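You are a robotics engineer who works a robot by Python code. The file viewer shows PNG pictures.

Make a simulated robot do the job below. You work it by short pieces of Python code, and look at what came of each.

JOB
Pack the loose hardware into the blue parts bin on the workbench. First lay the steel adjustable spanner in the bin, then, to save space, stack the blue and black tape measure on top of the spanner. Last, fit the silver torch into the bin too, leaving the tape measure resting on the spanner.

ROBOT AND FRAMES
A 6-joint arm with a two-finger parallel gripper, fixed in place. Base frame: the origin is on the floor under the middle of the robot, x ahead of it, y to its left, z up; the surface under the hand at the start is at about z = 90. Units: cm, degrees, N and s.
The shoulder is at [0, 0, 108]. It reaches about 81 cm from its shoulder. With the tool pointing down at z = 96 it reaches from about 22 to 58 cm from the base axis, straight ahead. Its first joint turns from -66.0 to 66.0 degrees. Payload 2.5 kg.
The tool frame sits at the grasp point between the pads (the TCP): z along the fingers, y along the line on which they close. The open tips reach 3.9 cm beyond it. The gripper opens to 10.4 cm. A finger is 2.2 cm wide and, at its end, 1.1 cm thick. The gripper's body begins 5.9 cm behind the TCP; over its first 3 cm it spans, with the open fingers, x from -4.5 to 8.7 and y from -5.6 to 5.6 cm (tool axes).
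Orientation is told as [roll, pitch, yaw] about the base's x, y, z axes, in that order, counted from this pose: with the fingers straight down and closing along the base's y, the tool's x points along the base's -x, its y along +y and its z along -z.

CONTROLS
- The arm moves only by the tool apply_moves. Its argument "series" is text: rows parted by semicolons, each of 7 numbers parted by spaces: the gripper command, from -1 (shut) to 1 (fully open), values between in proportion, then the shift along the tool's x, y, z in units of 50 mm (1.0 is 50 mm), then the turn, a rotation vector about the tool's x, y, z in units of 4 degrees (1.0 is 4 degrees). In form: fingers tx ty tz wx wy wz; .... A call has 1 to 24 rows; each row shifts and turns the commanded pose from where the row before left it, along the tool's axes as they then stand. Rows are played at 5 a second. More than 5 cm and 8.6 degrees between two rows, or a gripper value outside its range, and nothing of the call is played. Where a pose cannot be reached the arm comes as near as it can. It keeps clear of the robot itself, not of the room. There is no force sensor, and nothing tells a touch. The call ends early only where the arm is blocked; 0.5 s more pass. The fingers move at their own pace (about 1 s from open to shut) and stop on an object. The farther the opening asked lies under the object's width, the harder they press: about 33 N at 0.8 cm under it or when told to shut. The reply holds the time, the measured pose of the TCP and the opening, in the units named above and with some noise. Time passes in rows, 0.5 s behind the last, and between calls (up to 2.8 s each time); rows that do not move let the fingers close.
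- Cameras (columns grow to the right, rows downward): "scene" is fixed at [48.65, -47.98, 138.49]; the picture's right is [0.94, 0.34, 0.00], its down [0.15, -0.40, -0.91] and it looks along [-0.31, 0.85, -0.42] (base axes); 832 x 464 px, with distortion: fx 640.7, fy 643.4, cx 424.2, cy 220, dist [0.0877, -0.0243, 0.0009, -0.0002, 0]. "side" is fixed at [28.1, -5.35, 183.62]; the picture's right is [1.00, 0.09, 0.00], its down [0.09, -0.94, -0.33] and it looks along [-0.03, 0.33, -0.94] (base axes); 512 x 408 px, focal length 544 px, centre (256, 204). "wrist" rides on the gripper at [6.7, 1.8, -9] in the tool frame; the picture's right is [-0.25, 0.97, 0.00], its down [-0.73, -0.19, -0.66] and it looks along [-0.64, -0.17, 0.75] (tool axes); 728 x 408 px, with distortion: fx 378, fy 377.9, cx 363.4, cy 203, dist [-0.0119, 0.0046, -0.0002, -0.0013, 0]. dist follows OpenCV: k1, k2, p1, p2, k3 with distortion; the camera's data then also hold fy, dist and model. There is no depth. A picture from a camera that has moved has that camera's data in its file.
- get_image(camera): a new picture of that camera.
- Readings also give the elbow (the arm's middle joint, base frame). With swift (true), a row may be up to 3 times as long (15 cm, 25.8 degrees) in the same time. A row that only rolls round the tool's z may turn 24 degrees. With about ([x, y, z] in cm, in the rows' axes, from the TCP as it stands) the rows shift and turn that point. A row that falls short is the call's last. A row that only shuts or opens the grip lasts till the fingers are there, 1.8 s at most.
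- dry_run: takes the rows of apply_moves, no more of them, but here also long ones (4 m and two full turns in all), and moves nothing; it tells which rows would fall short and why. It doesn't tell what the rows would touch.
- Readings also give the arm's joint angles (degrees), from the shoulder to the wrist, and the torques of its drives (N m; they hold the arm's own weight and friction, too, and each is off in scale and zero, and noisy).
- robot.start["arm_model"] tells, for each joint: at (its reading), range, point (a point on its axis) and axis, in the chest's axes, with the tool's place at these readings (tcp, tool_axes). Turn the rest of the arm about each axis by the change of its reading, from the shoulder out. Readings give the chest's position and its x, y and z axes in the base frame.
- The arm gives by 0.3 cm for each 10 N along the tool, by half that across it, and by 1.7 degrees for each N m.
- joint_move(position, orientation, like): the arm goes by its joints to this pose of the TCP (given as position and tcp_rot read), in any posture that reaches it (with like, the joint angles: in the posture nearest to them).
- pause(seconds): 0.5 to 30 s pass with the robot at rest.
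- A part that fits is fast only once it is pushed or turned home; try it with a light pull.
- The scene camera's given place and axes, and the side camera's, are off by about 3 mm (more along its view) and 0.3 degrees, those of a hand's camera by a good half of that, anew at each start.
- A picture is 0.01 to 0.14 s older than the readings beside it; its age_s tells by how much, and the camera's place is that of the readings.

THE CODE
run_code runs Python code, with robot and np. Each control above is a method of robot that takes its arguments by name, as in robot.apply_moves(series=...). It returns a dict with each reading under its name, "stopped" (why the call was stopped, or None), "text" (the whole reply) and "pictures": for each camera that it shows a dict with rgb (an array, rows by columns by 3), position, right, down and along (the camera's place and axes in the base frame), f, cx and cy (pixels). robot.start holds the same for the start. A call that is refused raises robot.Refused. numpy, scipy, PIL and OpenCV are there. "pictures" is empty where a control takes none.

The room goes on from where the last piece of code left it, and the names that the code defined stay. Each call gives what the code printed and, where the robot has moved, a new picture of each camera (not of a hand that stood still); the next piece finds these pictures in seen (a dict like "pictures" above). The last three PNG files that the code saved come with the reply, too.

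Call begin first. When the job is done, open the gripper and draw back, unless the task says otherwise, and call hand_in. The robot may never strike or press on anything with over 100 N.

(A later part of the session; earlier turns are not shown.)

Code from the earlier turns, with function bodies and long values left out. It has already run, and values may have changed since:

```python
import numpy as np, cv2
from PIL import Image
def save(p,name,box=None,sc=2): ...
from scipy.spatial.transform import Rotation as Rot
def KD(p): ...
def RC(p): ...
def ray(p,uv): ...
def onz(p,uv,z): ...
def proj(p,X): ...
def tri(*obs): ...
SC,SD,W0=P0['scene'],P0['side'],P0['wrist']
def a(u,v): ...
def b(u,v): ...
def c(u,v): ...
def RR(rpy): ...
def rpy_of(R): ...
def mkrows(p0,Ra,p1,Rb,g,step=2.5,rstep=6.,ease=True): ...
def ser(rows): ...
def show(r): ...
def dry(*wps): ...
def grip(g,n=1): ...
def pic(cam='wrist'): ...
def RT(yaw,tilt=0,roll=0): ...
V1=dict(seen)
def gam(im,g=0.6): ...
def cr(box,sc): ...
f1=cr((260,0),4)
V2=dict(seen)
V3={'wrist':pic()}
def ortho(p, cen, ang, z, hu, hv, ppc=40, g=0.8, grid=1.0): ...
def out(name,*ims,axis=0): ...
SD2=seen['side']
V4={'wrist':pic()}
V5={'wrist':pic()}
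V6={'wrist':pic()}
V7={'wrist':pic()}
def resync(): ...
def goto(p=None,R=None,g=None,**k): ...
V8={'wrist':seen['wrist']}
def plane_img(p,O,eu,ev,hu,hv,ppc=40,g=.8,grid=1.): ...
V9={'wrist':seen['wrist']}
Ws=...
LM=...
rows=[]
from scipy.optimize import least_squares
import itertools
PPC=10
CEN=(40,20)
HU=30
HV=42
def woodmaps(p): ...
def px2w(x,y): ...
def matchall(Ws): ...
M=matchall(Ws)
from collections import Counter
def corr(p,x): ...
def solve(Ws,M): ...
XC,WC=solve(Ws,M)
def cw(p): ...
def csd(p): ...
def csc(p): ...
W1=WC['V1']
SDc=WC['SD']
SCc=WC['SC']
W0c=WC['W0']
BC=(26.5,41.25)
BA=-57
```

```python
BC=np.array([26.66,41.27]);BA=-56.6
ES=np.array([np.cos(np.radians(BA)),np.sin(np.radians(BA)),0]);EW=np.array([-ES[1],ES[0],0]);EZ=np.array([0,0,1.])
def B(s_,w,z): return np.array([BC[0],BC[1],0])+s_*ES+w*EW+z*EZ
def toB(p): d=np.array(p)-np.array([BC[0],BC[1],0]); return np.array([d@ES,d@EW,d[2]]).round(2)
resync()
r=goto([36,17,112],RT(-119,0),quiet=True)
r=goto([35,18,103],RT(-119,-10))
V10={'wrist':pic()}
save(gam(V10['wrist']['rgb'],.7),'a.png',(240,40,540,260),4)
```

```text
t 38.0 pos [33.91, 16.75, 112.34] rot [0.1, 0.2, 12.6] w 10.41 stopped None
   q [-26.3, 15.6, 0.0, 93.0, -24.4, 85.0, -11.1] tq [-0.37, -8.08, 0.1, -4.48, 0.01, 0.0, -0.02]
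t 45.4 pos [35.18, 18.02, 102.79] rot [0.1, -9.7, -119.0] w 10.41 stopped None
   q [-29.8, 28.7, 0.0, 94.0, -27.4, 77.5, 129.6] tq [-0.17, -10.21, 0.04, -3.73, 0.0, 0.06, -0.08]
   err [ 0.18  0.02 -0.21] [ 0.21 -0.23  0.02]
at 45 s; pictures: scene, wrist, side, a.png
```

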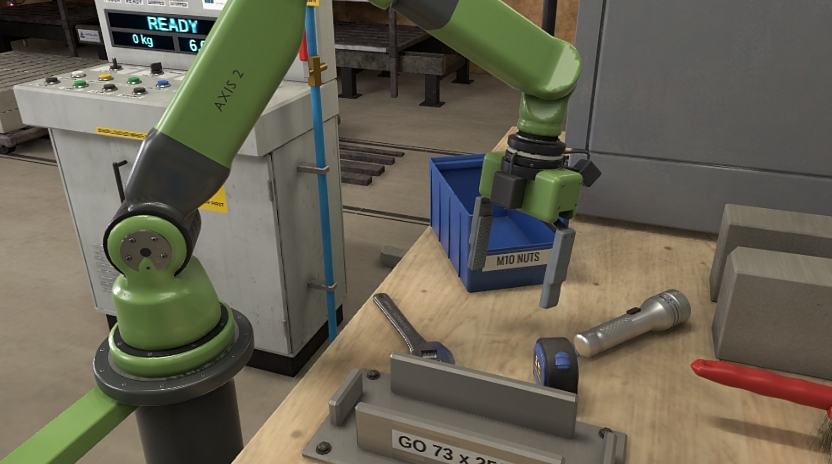

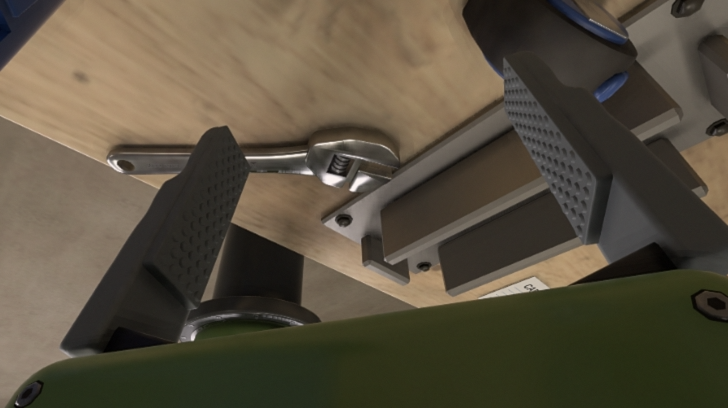

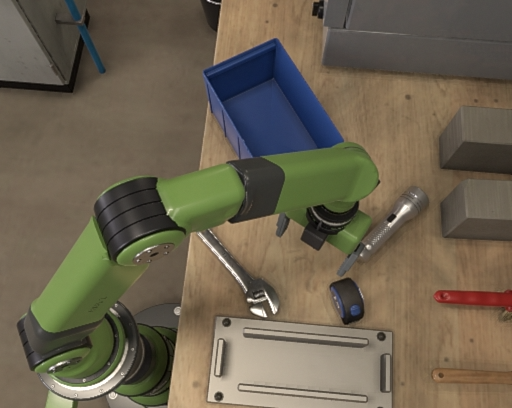

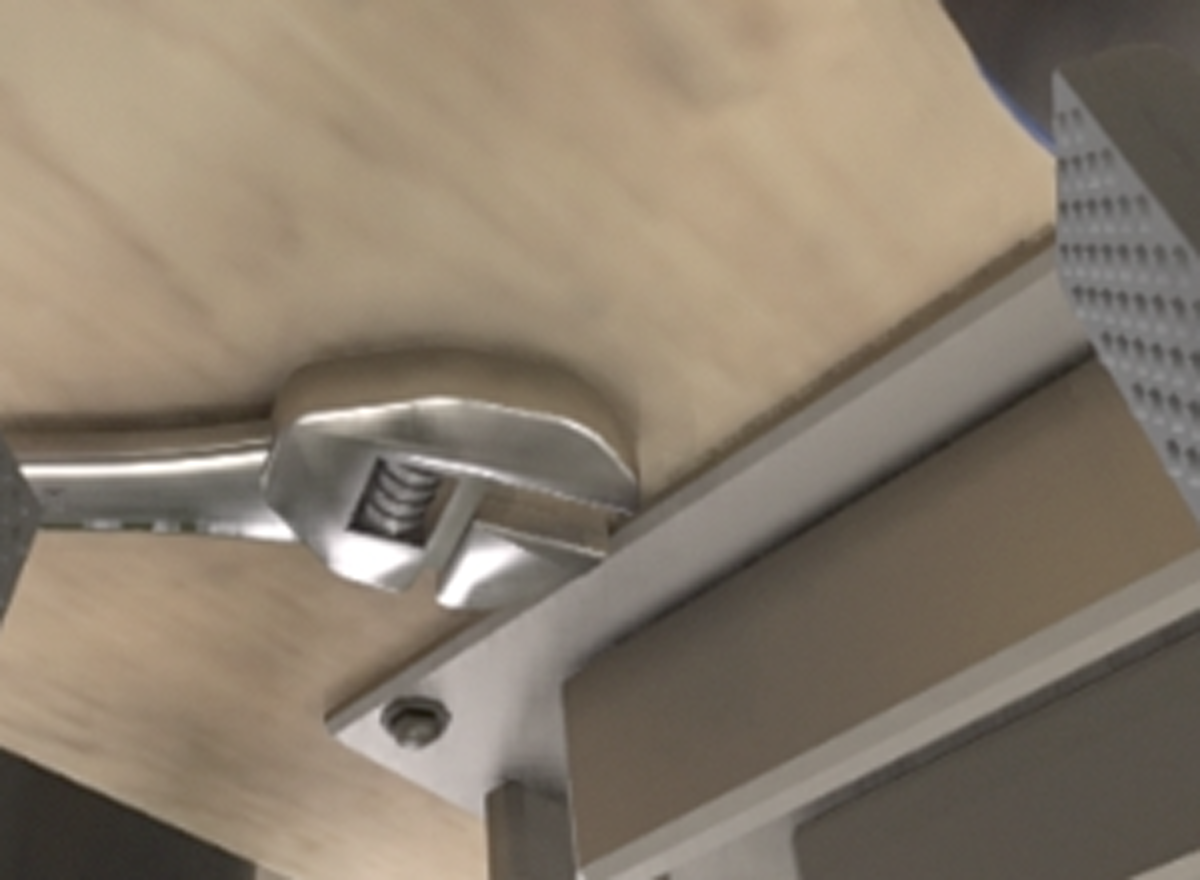

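```python
Ws['V10']=V10['wrist']
M=matchall(Ws);XC,WC=solve(Ws,M)
SPC=(22.3,15.3)
out('a.png',*[ortho(WC[k],(22.3,15.5),-44.3,91.1,12,3.6,60) for k in ('V3','V4','V10','W0')])
f10=cr((240,40),4);f3=cr((220,0),4)
for n,p3,p10 in [('win a',(668,868),(379,456)),('win b',(668,944),(423,548)),('fixed tip',(778,1163),(636,514)),('mov heel',(570,990),(438,602)),('mov inner',(705,1000),(477,520))]:
    print(n,tri((WC['V3'],f3(*p3)),(WC['V10'],f10(*p10))))
```

```text
rms 0.012778248889885688 before 0.1510861363806917
wrist [ 0.04  0.07 -0.3   0.18 -0.02  0.05] side [-0.02  0.   -0.07 -0.01 -0.12 -0.08] scene [-0.17 -0.01  0.15  0.22  0.18  0.11] dz -0.08
[[-0.02  0.04 -0.01  0.02 -0.15  0.1 ]
 [ 0.06  0.04 -0.01  0.07 -0.13  0.02]
 [-0.04 -0.01  0.06  0.01  0.1   0.03]
 [-0.02 -0.01  0.02 -0.01  0.03 -0.02]
 [ 0.01 -0.03  0.01 -0.04 -0.01  0.01]
 [ 0.03  0.05  0.04  0.08  0.02 -0.02]
 [ 0.05  0.04  0.01  0.04 -0.04 -0.05]
 [-0.05 -0.02 -0.03 -0.02  0.06 -0.01]
 [-0.02 -0.03 -0.05 -0.05  0.07 -0.01]
 [ 0.04 -0.02 -0.04 -0.03  0.01 -0.05]
 [-0.04 -0.05 -0.03 -0.03  0.03 -0.  ]]
win a (array([26.07, 10.81, 89.  ]), [0.09, 0.09])
win b (array([26.69, 10.23, 91.5 ]), [0.06, 0.06])
fixed tip (array([30.05,  8.15, 91.59]), [0.05, 0.05])
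mov heel (array([25.69,  8.72, 91.29]), [0.02, 0.02])
mov inner (array([27.66,  9.72, 91.15]), [0.01, 0.01])
at 45 s; pictures: a.png
```

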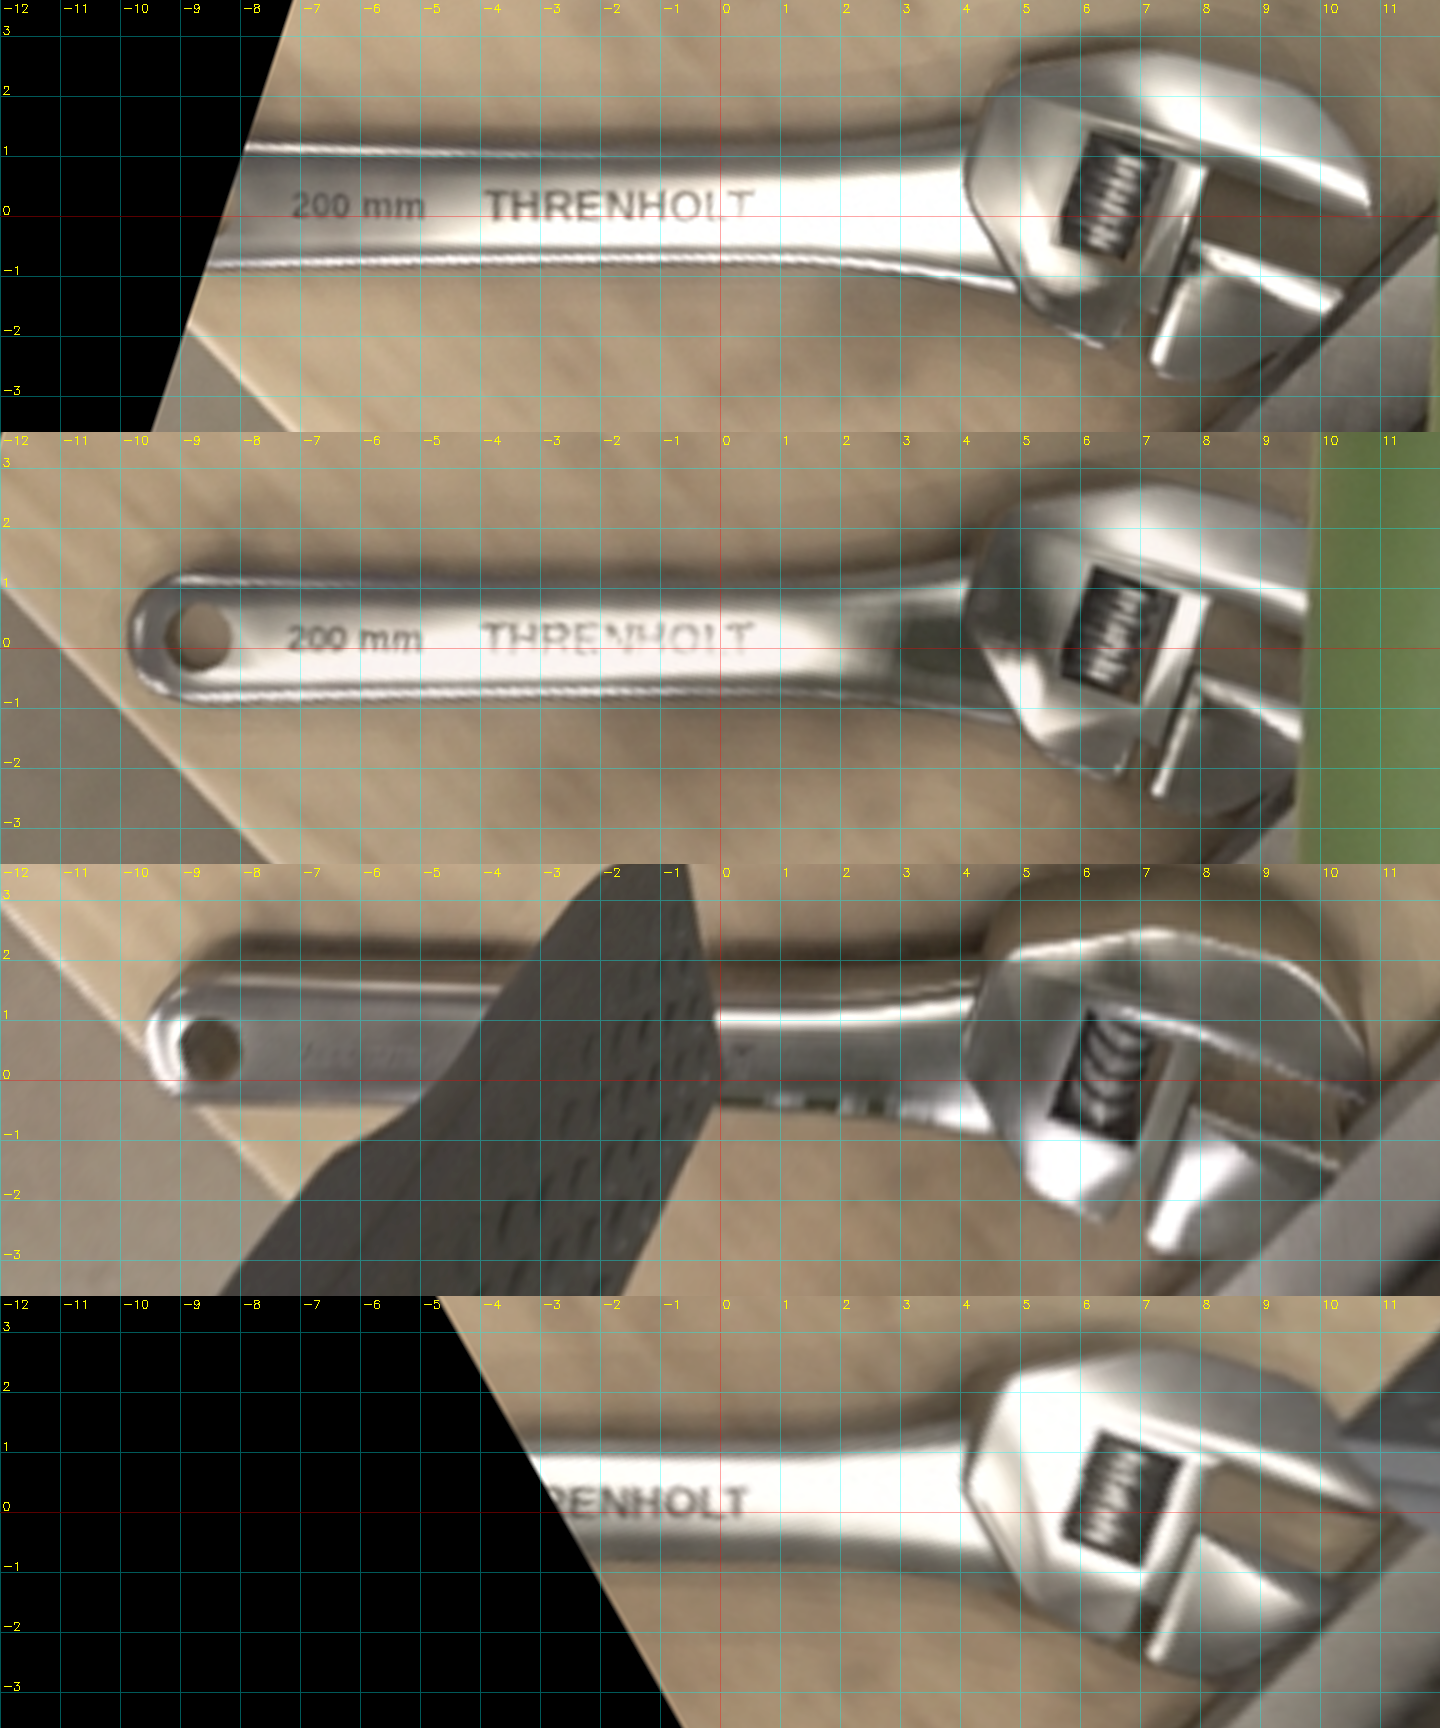

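```python
def G(w): return -1+2*w/10.41
def sp(u,v,z):
    t=np.radians(-44.3); return np.array([22.3+u*np.cos(t)-v*np.sin(t),15.5+u*np.sin(t)+v*np.cos(t),z])
r=goto([34,16,110],RT(-100,0),quiet=True)
r=goto(sp(1.2,.17,110),RT(-44.3,0),g=G(4.6),quiet=True)
r=goto(sp(1.2,.17,98),RT(-44.3,0))
print(sp(1.2,.17,98))
def mark(p,pts,col=(255,0,0)):
    q=dict(p);im=p['rgb'].copy()
    for uv in proj(p,pts): cv2.circle(im,(int(round(uv[0])),int(round(uv[1]))),1,col,-1)
    q['rgb']=im;return q
w=cw(pic())
out('a.png',ortho(w,(22.3,15.5),-44.3,90.95,12,5,50))
```

```text
t 52.1 pos [23.39, 14.92, 97.86] rot [-0.2, -0.1, -44.4] w 4.6 stopped None
   q [-32.6, 13.3, 0.0, 132.2, -10.5, 40.1, 66.9] tq [-0.54, -6.35, 0.08, -2.76, 0.06, -0.09, -0.04]
   err [ 0.11  0.14 -0.14] [-0.21  0.07 -0.1 ]
[23.27756188 14.78356942 98.        ]
at 52 s; pictures: scene, wrist, side, a.png
```

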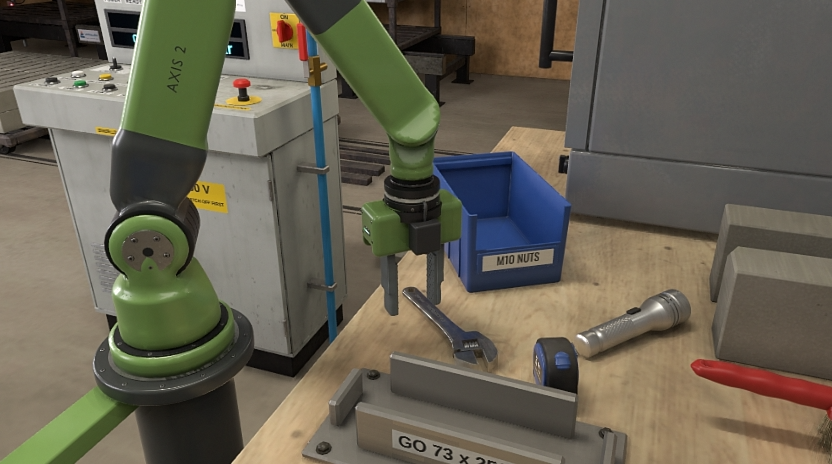

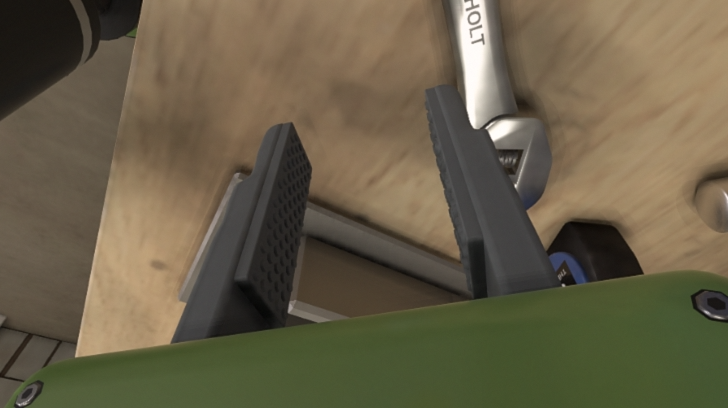

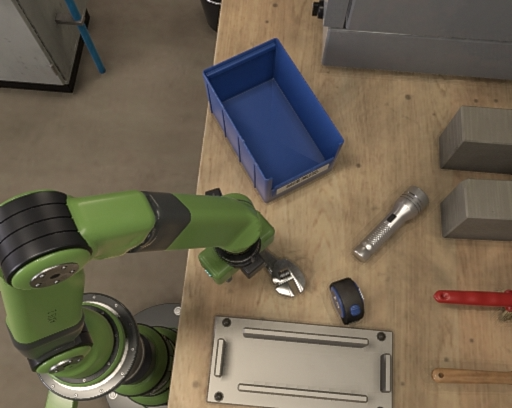

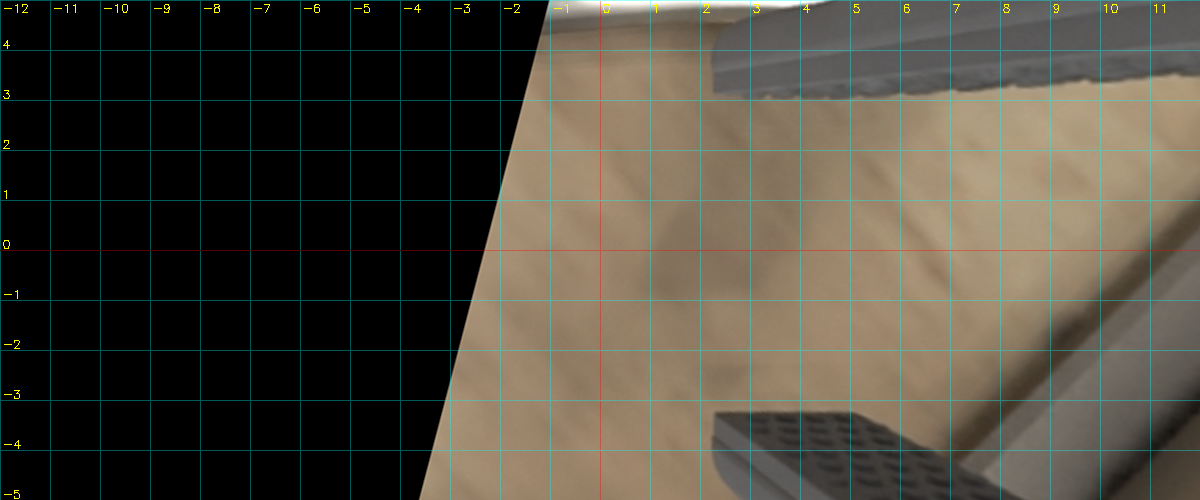

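```python
r=goto(sp(1.2,.17,110),RT(-44.3,0),g=1.0,quiet=True)
r=goto(sp(0.5,4.5,110),RT(-44.3,30))
V11={'wrist':pic(),'scene':pic('scene'),'side':pic('side')}
out('a.png',*[ortho(p,sp(0,5.3,0),-44.3,91.1,13,4.5,50) for p in (cw(V11['wrist']),csd(V11['side']),csc(V11['scene']))])
d1=cv2.absdiff(V11['scene']['rgb'],SC['rgb']); d2=cv2.absdiff(V11['side']['rgb'],SD2['rgb'])
save(np.clip(d1.astype(int)*3,0,255).astype(np.uint8),'b.png',None,1.5); save(np.clip(d2.astype(int)*3,0,255).astype(np.uint8),'c.png',None,2)
```

```text
t 56.2 pos [25.87, 18.49, 109.77] rot [0.0, 29.8, -44.2] w 10.4 stopped None
   q [-18.7, 13.9, 0.0, 106.8, 0.6, 90.1, 25.6] tq [-0.12, -7.32, 0.09, -3.84, 0.55, 0.52, -0.1]
   err [ 0.07  0.12 -0.23] [-0.14 -0.14  0.1 ]
at 56 s; pictures: scene, wrist, side, a.png, b.png, c.png
```

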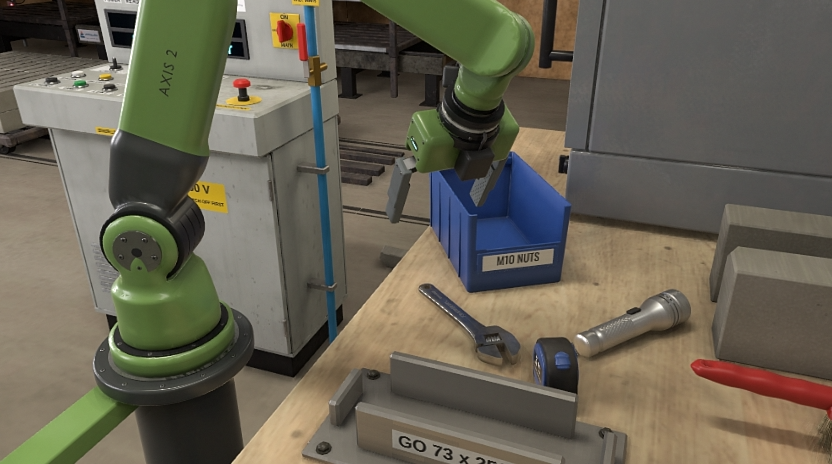

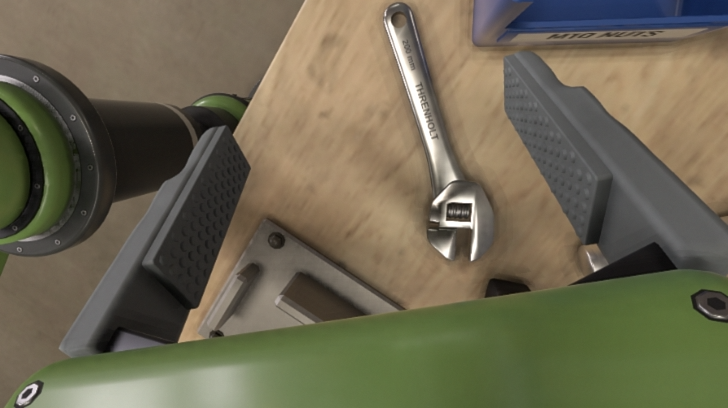

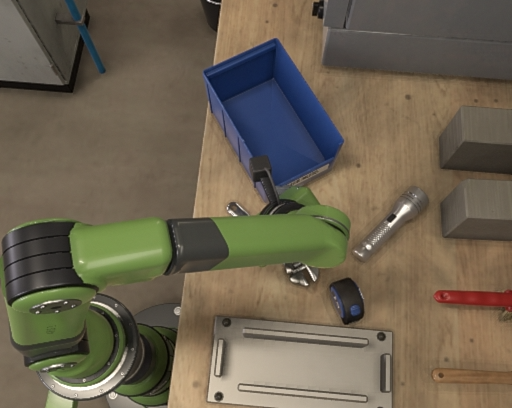

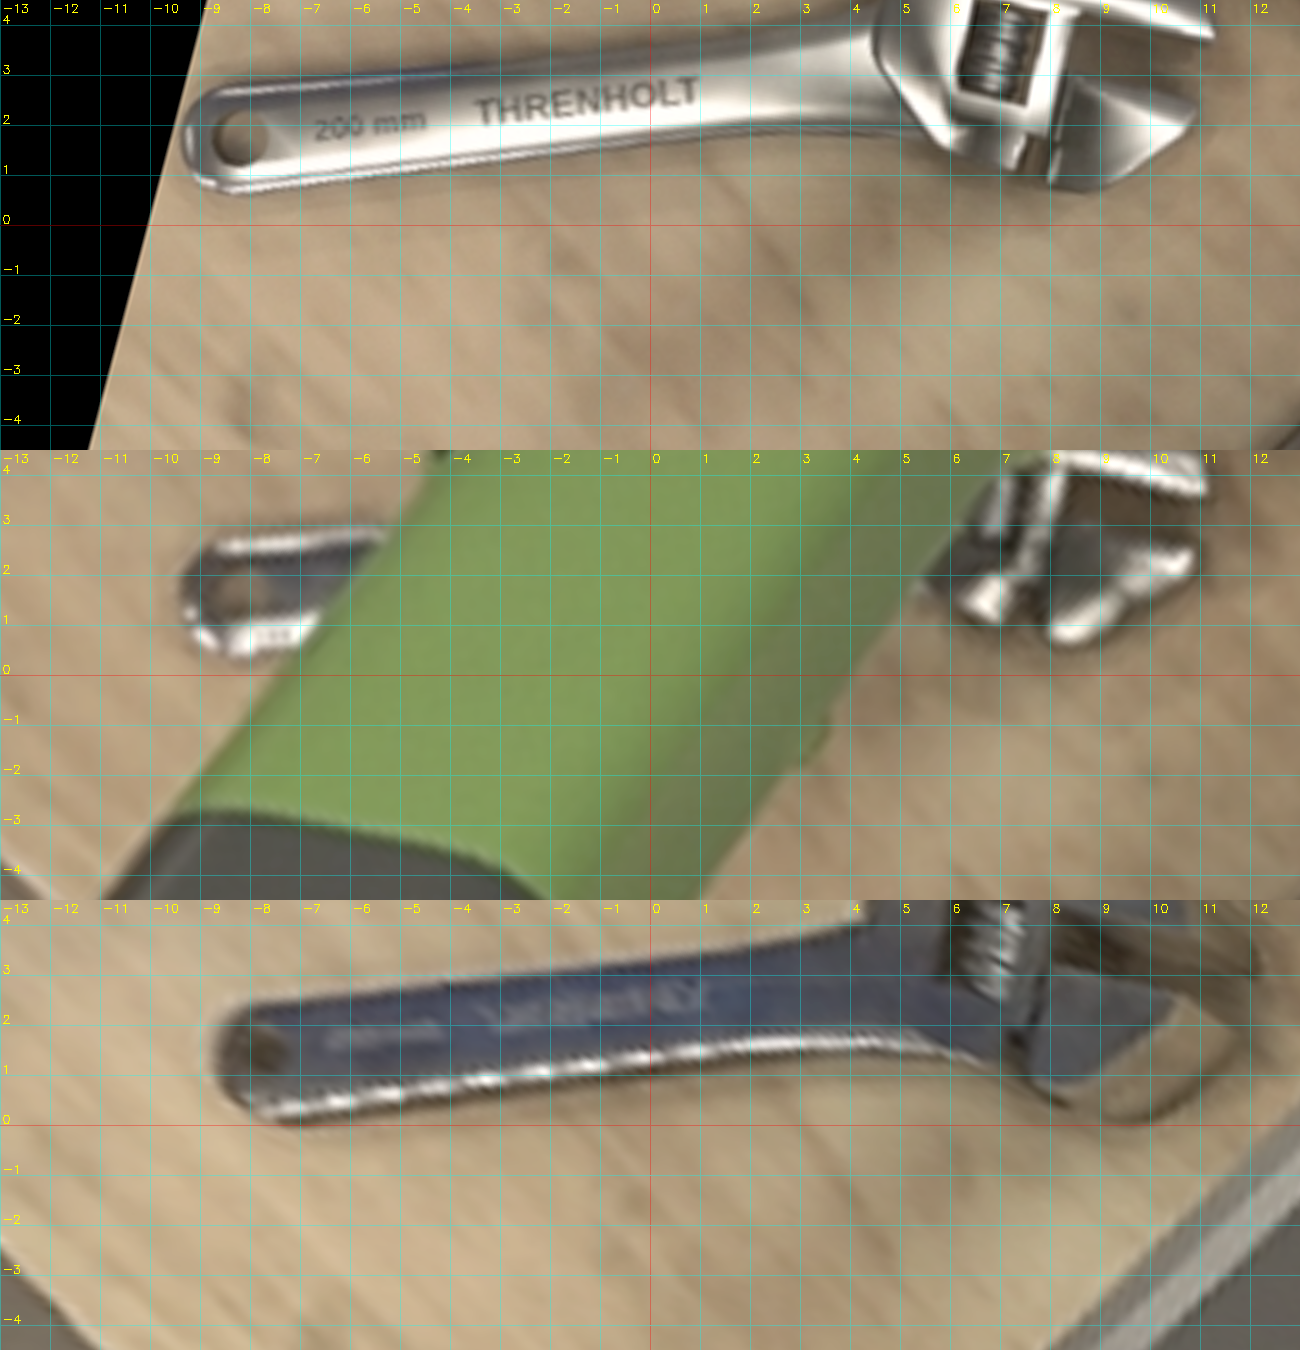

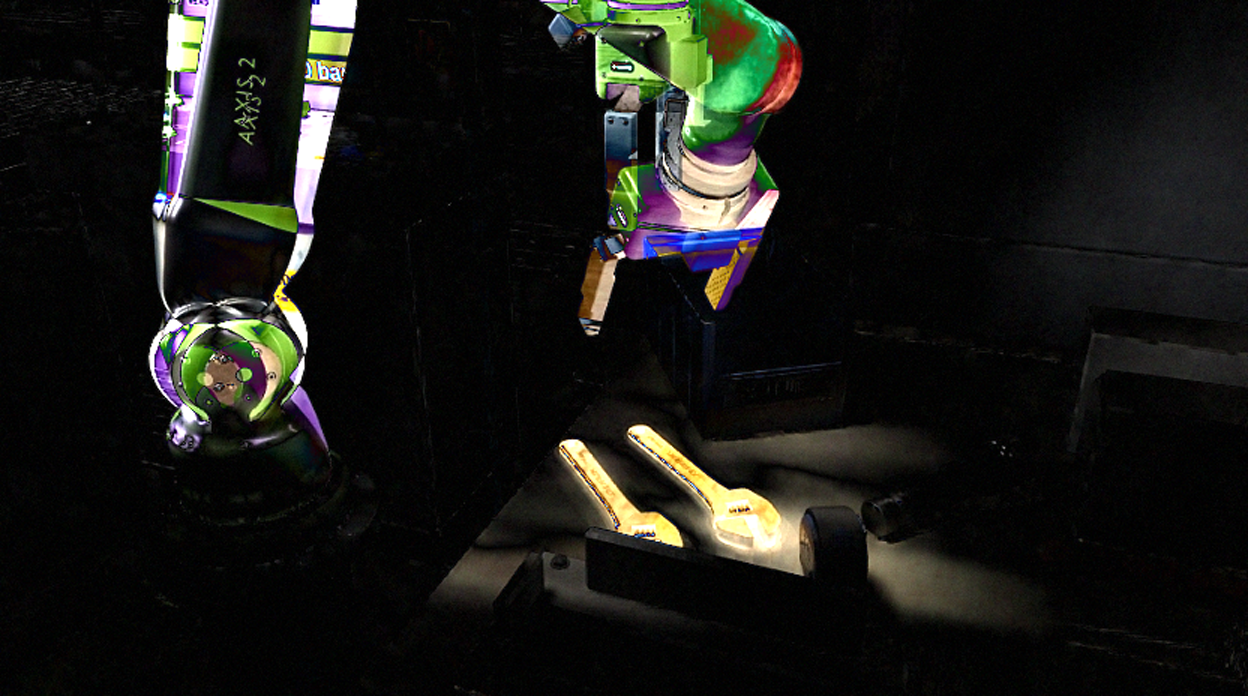

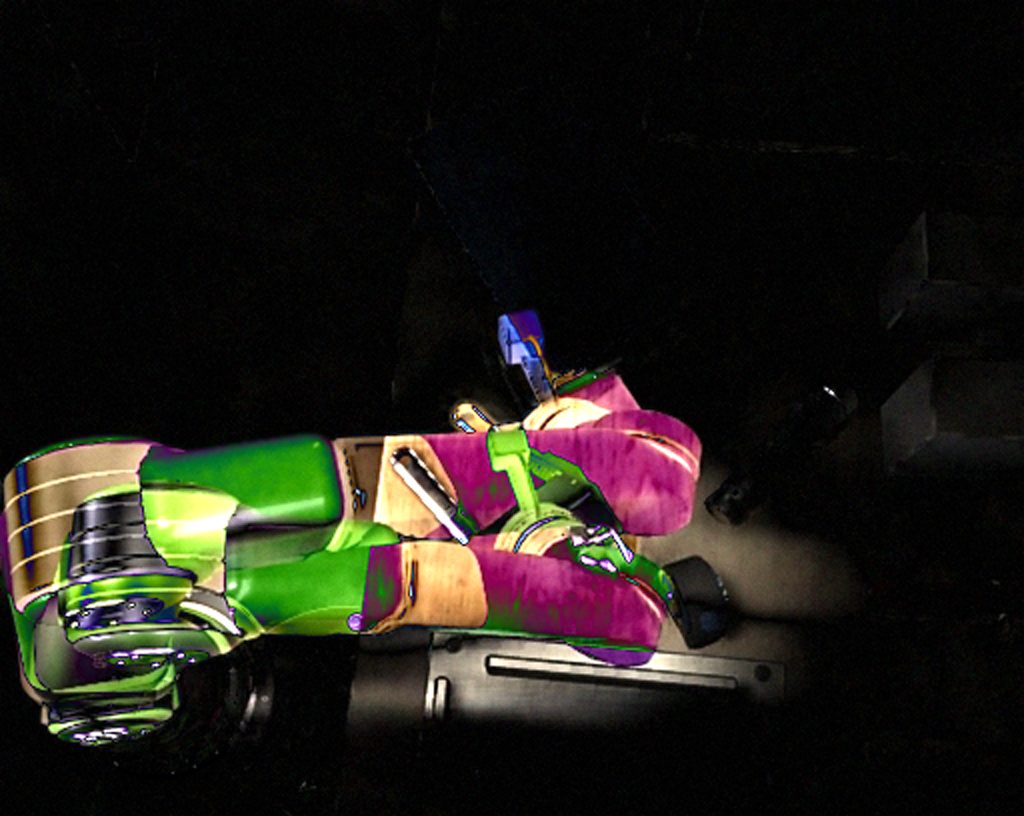

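```python
robot.pause(seconds=3)
V12={'wrist':pic(),'scene':pic('scene')}
SPC=sp(0.5,5.3+2.55,0)[:2];SPA=-44.3+6.0
print(SPC)
out('a.png',*[ortho(p,SPC,SPA,90.95,12,3.6,55) for p in (cw(V11['wrist']),cw(V12['wrist']),csc(V12['scene']))])
```

```text
[28.14040636 20.76898032]
at 59 s; pictures: scene, wrist, side, a.png
```

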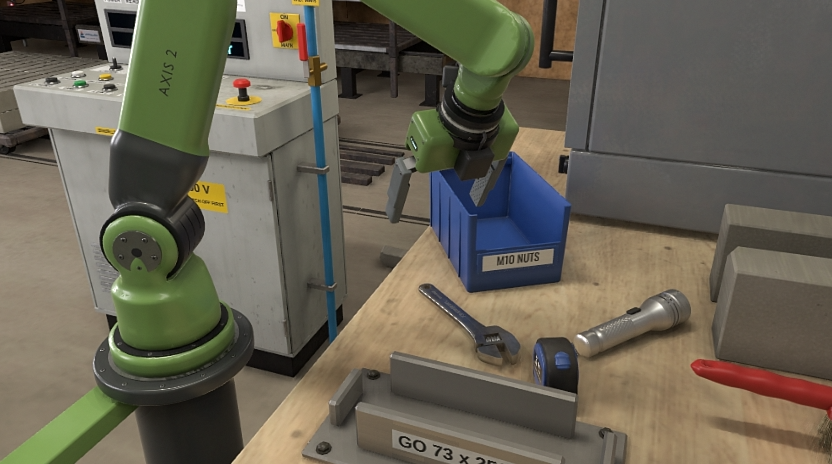

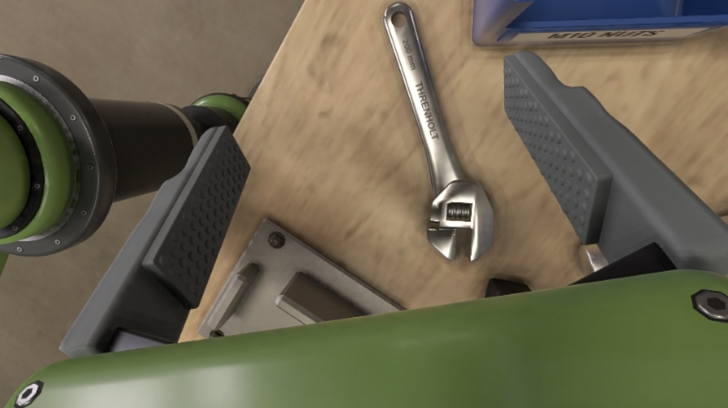

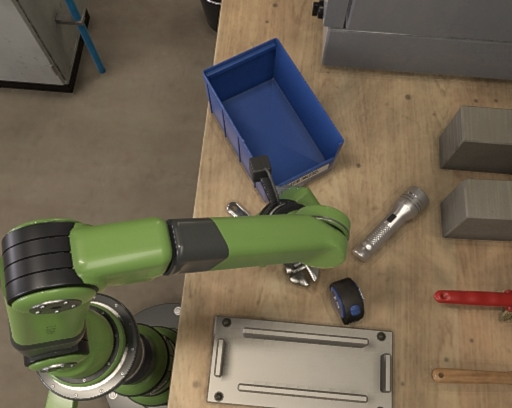

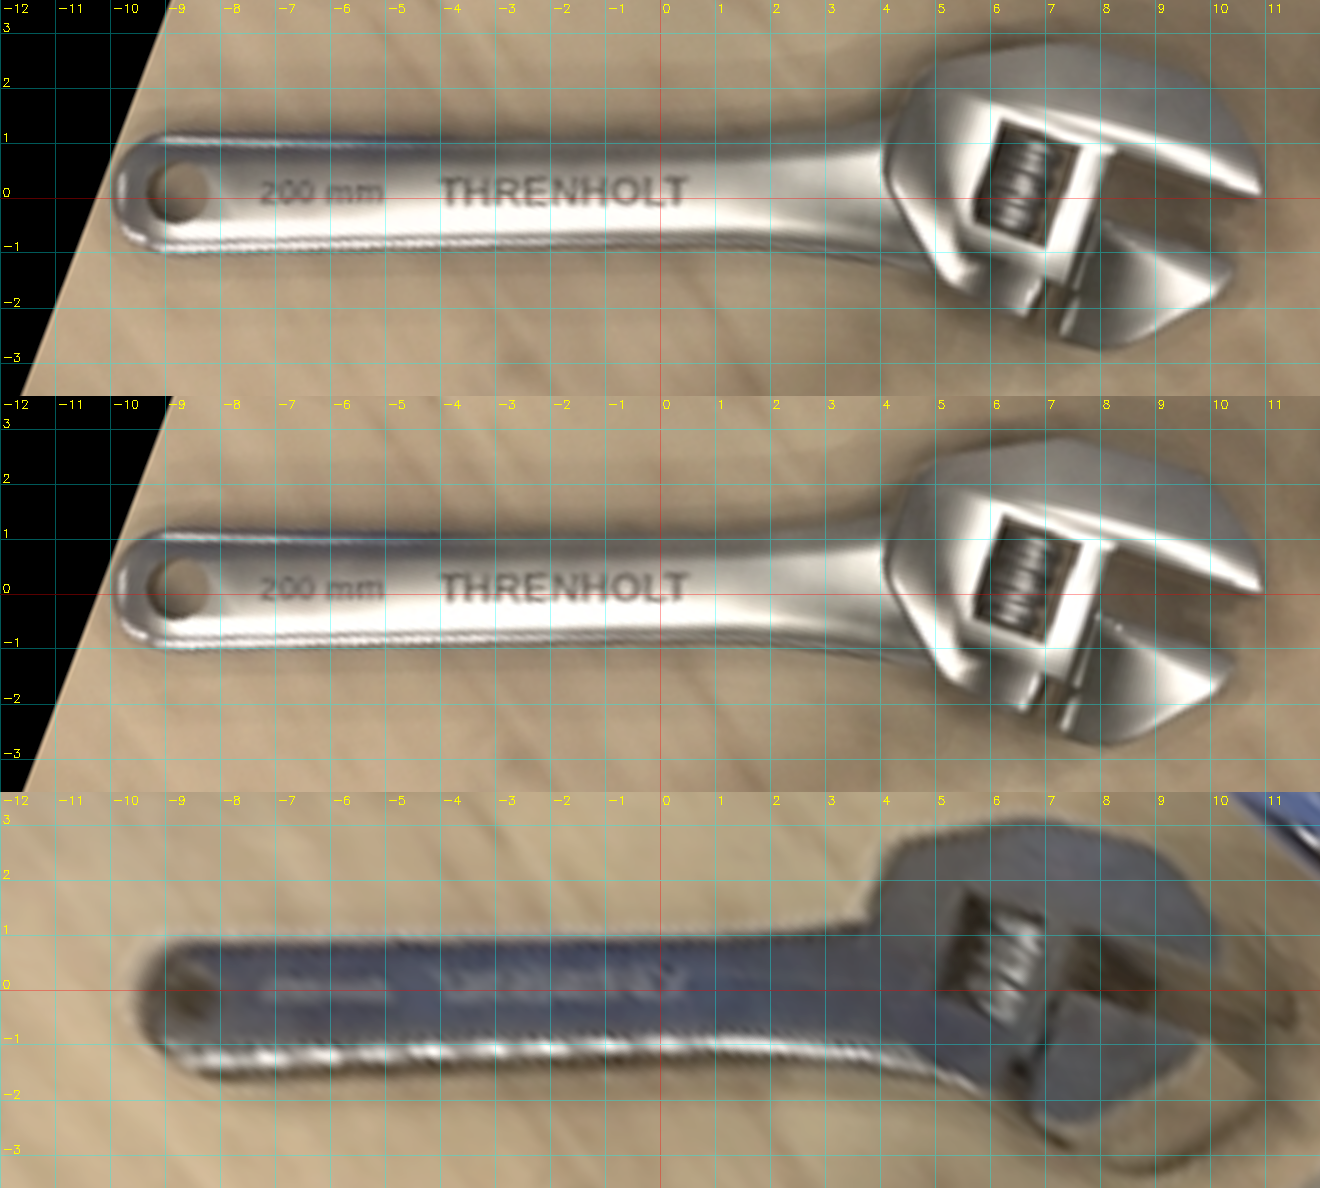

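```python
def sp(u,v,z):
    t=np.radians(SPA); return np.array([SPC[0]+u*np.cos(t)-v*np.sin(t),SPC[1]+u*np.sin(t)+v*np.cos(t),z])
r=goto(sp(1.2,.12,109),RT(SPA,0),g=G(4.6),quiet=True)
r=goto(sp(1.2,.12,97),RT(SPA,0),step=2)
print(sp(1.2,.12,97))
out('a.png',ortho(cw(pic()),SPC,SPA,90.95,12,5,50))
```

```text
t 63.6 pos [29.2, 20.09, 96.85] rot [0.0, 0.0, -38.1] w 4.63 stopped None
   q [-34.6, 24.6, 0.0, 116.1, -12.0, 45.8, 60.9] tq [-0.64, -8.21, 0.07, -3.05, 0.05, -0.09, -0.01]
   err [ 0.04 -0.03 -0.15] [0.  0.  0.2]
[29.15651149 20.11941864 97.        ]
at 64 s; pictures: scene, wrist, side, a.png
```

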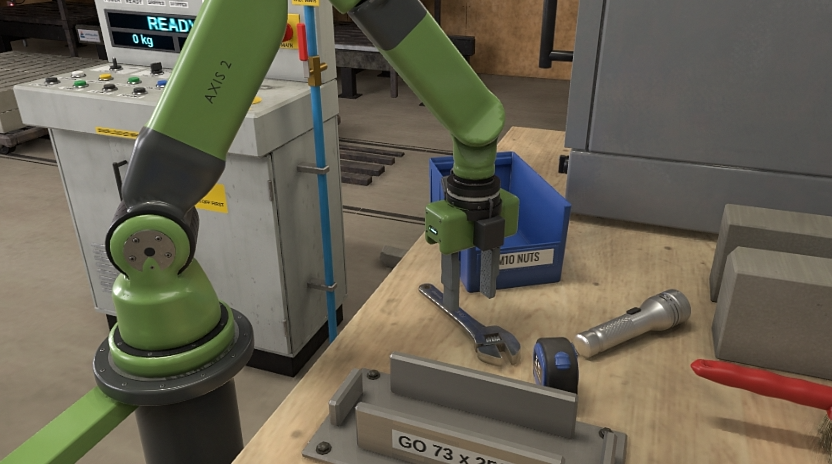

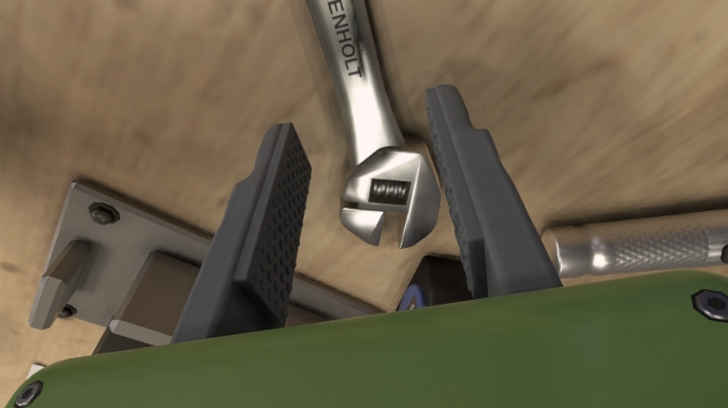

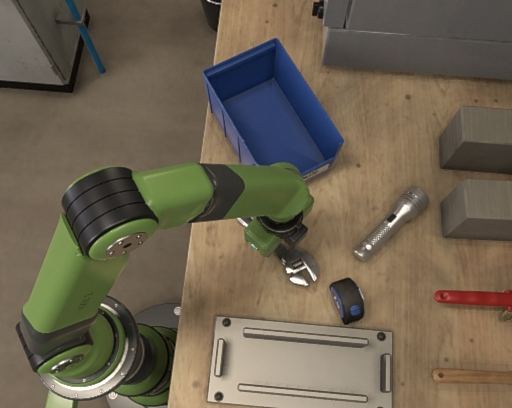

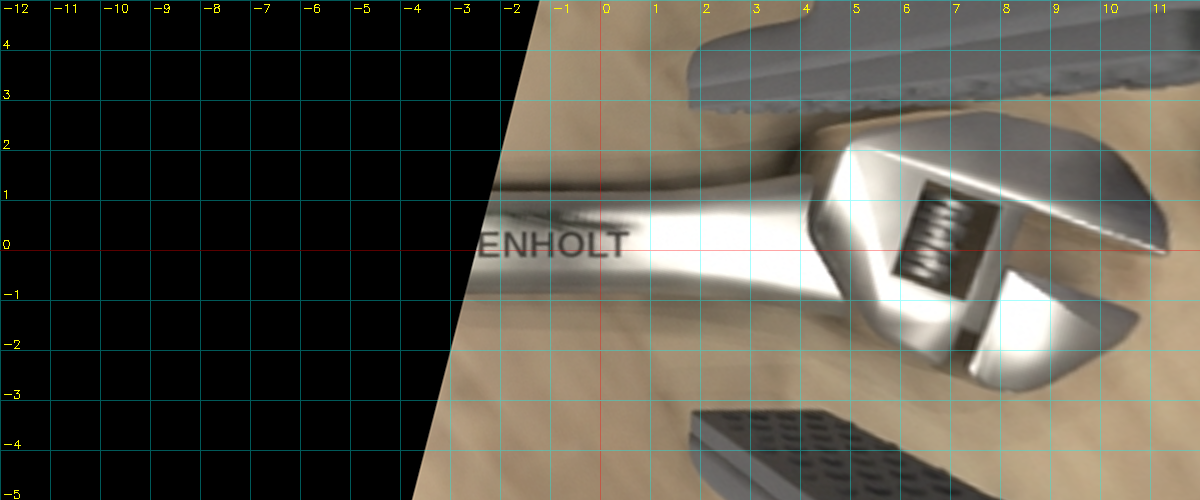

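```python
r=goto(sp(1.2,.12,94.2),step=1)
sc_=csc(pic('scene'));Rm=RR(r['tcp_rot']);pm=np.array(r['position'])
out('a.png',plane_img(sc_,[pm[0],pm[1],92],Rm[:,1],EZ,6,4,80))
```

```text
t 65.1 pos [29.2, 20.37, 94.08] rot [0.0, 0.0, -38.1] w 4.63 stopped None
   q [-34.8, 28.4, 0.0, 117.3, -10.4, 39.9, 62.6] tq [-0.77, -8.42, 0.01, -2.83, 0.01, -0.1, -0.02]
   err [ 0.04  0.25 -0.12] [0.  0.  0.2]
at 65 s; pictures: scene, wrist, side, a.png
```

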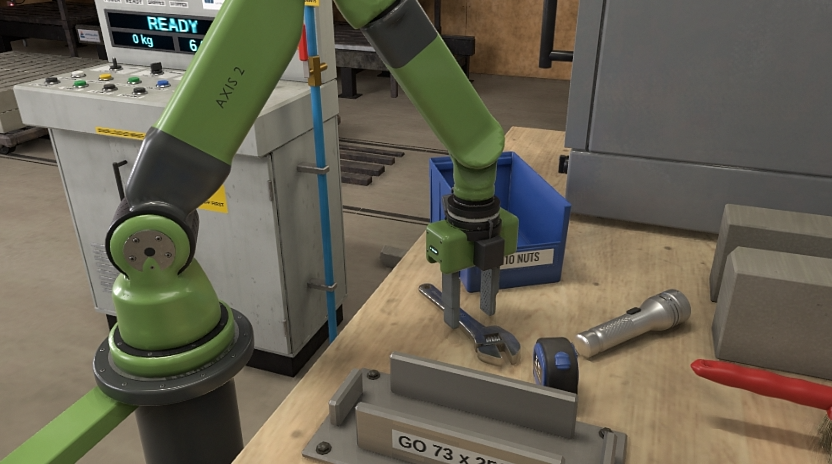

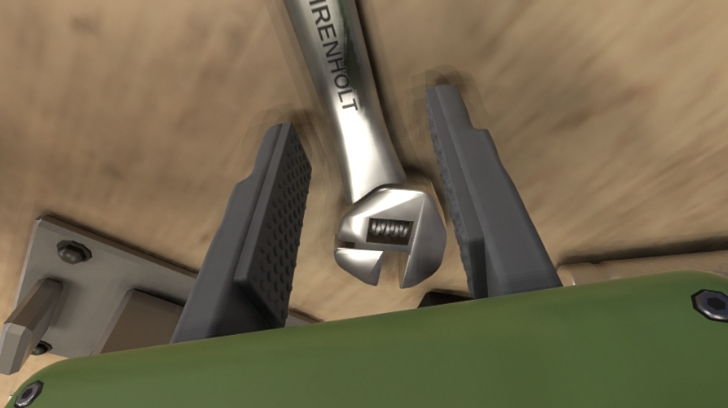

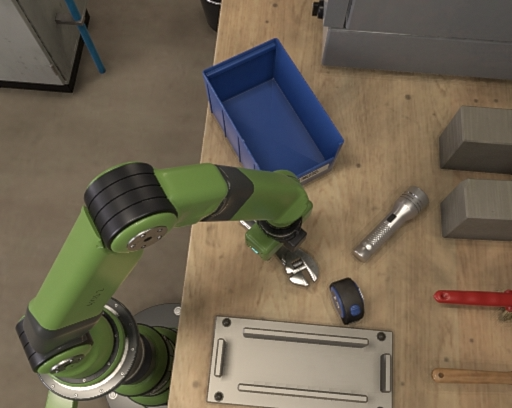

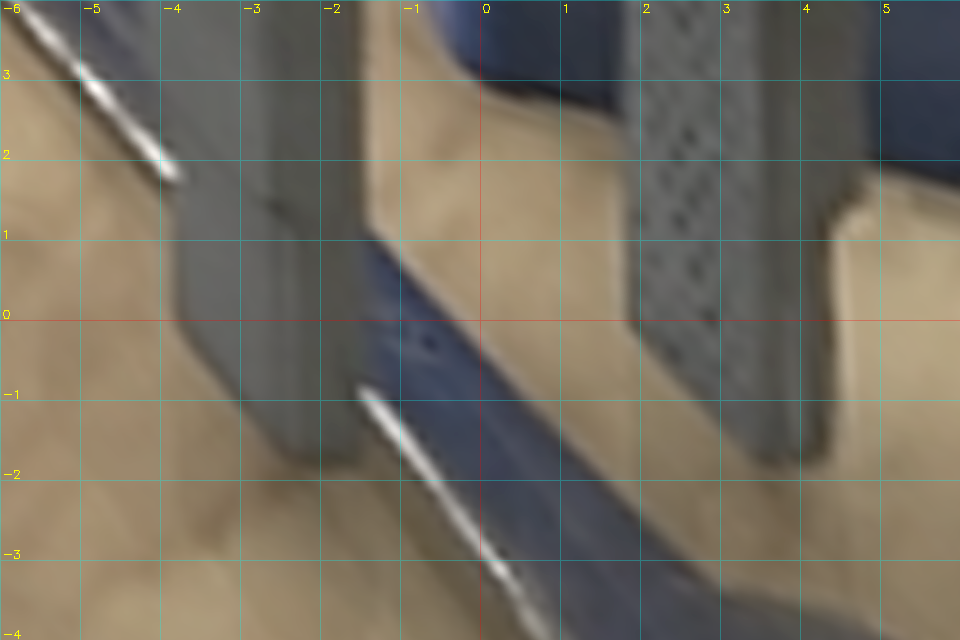

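```python
wn=cw(seen['wrist']);scn=csc(seen['scene'])
def intool(p,pm,Rm,uv,y):
    o,d=ray(p,uv);o=Rm.T@(o-pm);d=Rm.T@d;return (o+d*(y-o[1])/d[1]).round(2)
def intoolx(p,pm,Rm,uv,x):
    o,d=ray(p,uv);o=Rm.T@(o-pm);d=Rm.T@d;return (o+d*(x-o[0])/d[0]).round(2)
print('cam in tool',(Rm.T@(wn['position']-pm)).round(2))
for n,uv in dict(Lnear=(292,122),Lfar=(312,169),Rnear=(426,90)).items(): print(n,intoolx(wn,pm,Rm,uv,-1.1 if 'far' in n else 1.1))
print(intool(wn,pm,Rm,(292,122),-2.3),intool(wn,pm,Rm,(312,169),-2.3))
for n,uv in dict(Lnear=(227,126),Lfar=(251,168),Rnear=(504,57),Rfar=(504,110)).items(): print('open',n,intoolx(wn,pm,Rm,uv,-1.1 if 'far' in n else 1.1),intool(wn,pm,Rm,uv,-5.2 if 'L' in n else 5.2))
pts=[pm+Rm@np.array([x,y,3.9]) for x in(-1.1,1.1) for y in(-3.4,-2.3,2.3,3.4)]
def bigmark(p,pts,box,sc,name,g=.8):
    im=cv2.resize(np.ascontiguousarray(gam(p['rgb'],g)[box[1]:box[3],box[0]:box[2]]),None,fx=sc,fy=sc,interpolation=cv2.INTER_CUBIC)
    for uv in proj(p,pts): cv2.circle(im,(int((uv[0]-box[0]+.5)*sc),int((uv[1]-box[1]+.5)*sc)),3,(255,0,0),-1)
    Image.fromarray(im).save(name)
bigmark(scn,pts,(410,250,530,370),8,'a.png');bigmark(wn,pts,(220,30,520,230),4,'b.png')
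```

```text
cam in tool [ 6.64  1.92 -9.28]
Lnear [ 1.1  -2.01  2.06]
Lfar [-1.1  -2.12  2.34]
Rnear [1.1  2.52 2.05]
[ 0.69 -2.3   2.9 ] [-1.45 -2.3   2.86]
open Lnear [ 1.1  -4.69  2.98] [ 0.68 -5.2   3.91]
open Lfar [-1.1  -4.89  3.36] [-1.45 -5.2   3.94]
open Rnear [1.1  5.2  3.06] [1.11 5.2  3.05]
open Rfar [-1.1   5.28  3.48] [-0.91  5.2   3.17]
at 65 s; pictures: a.png, b.png
```

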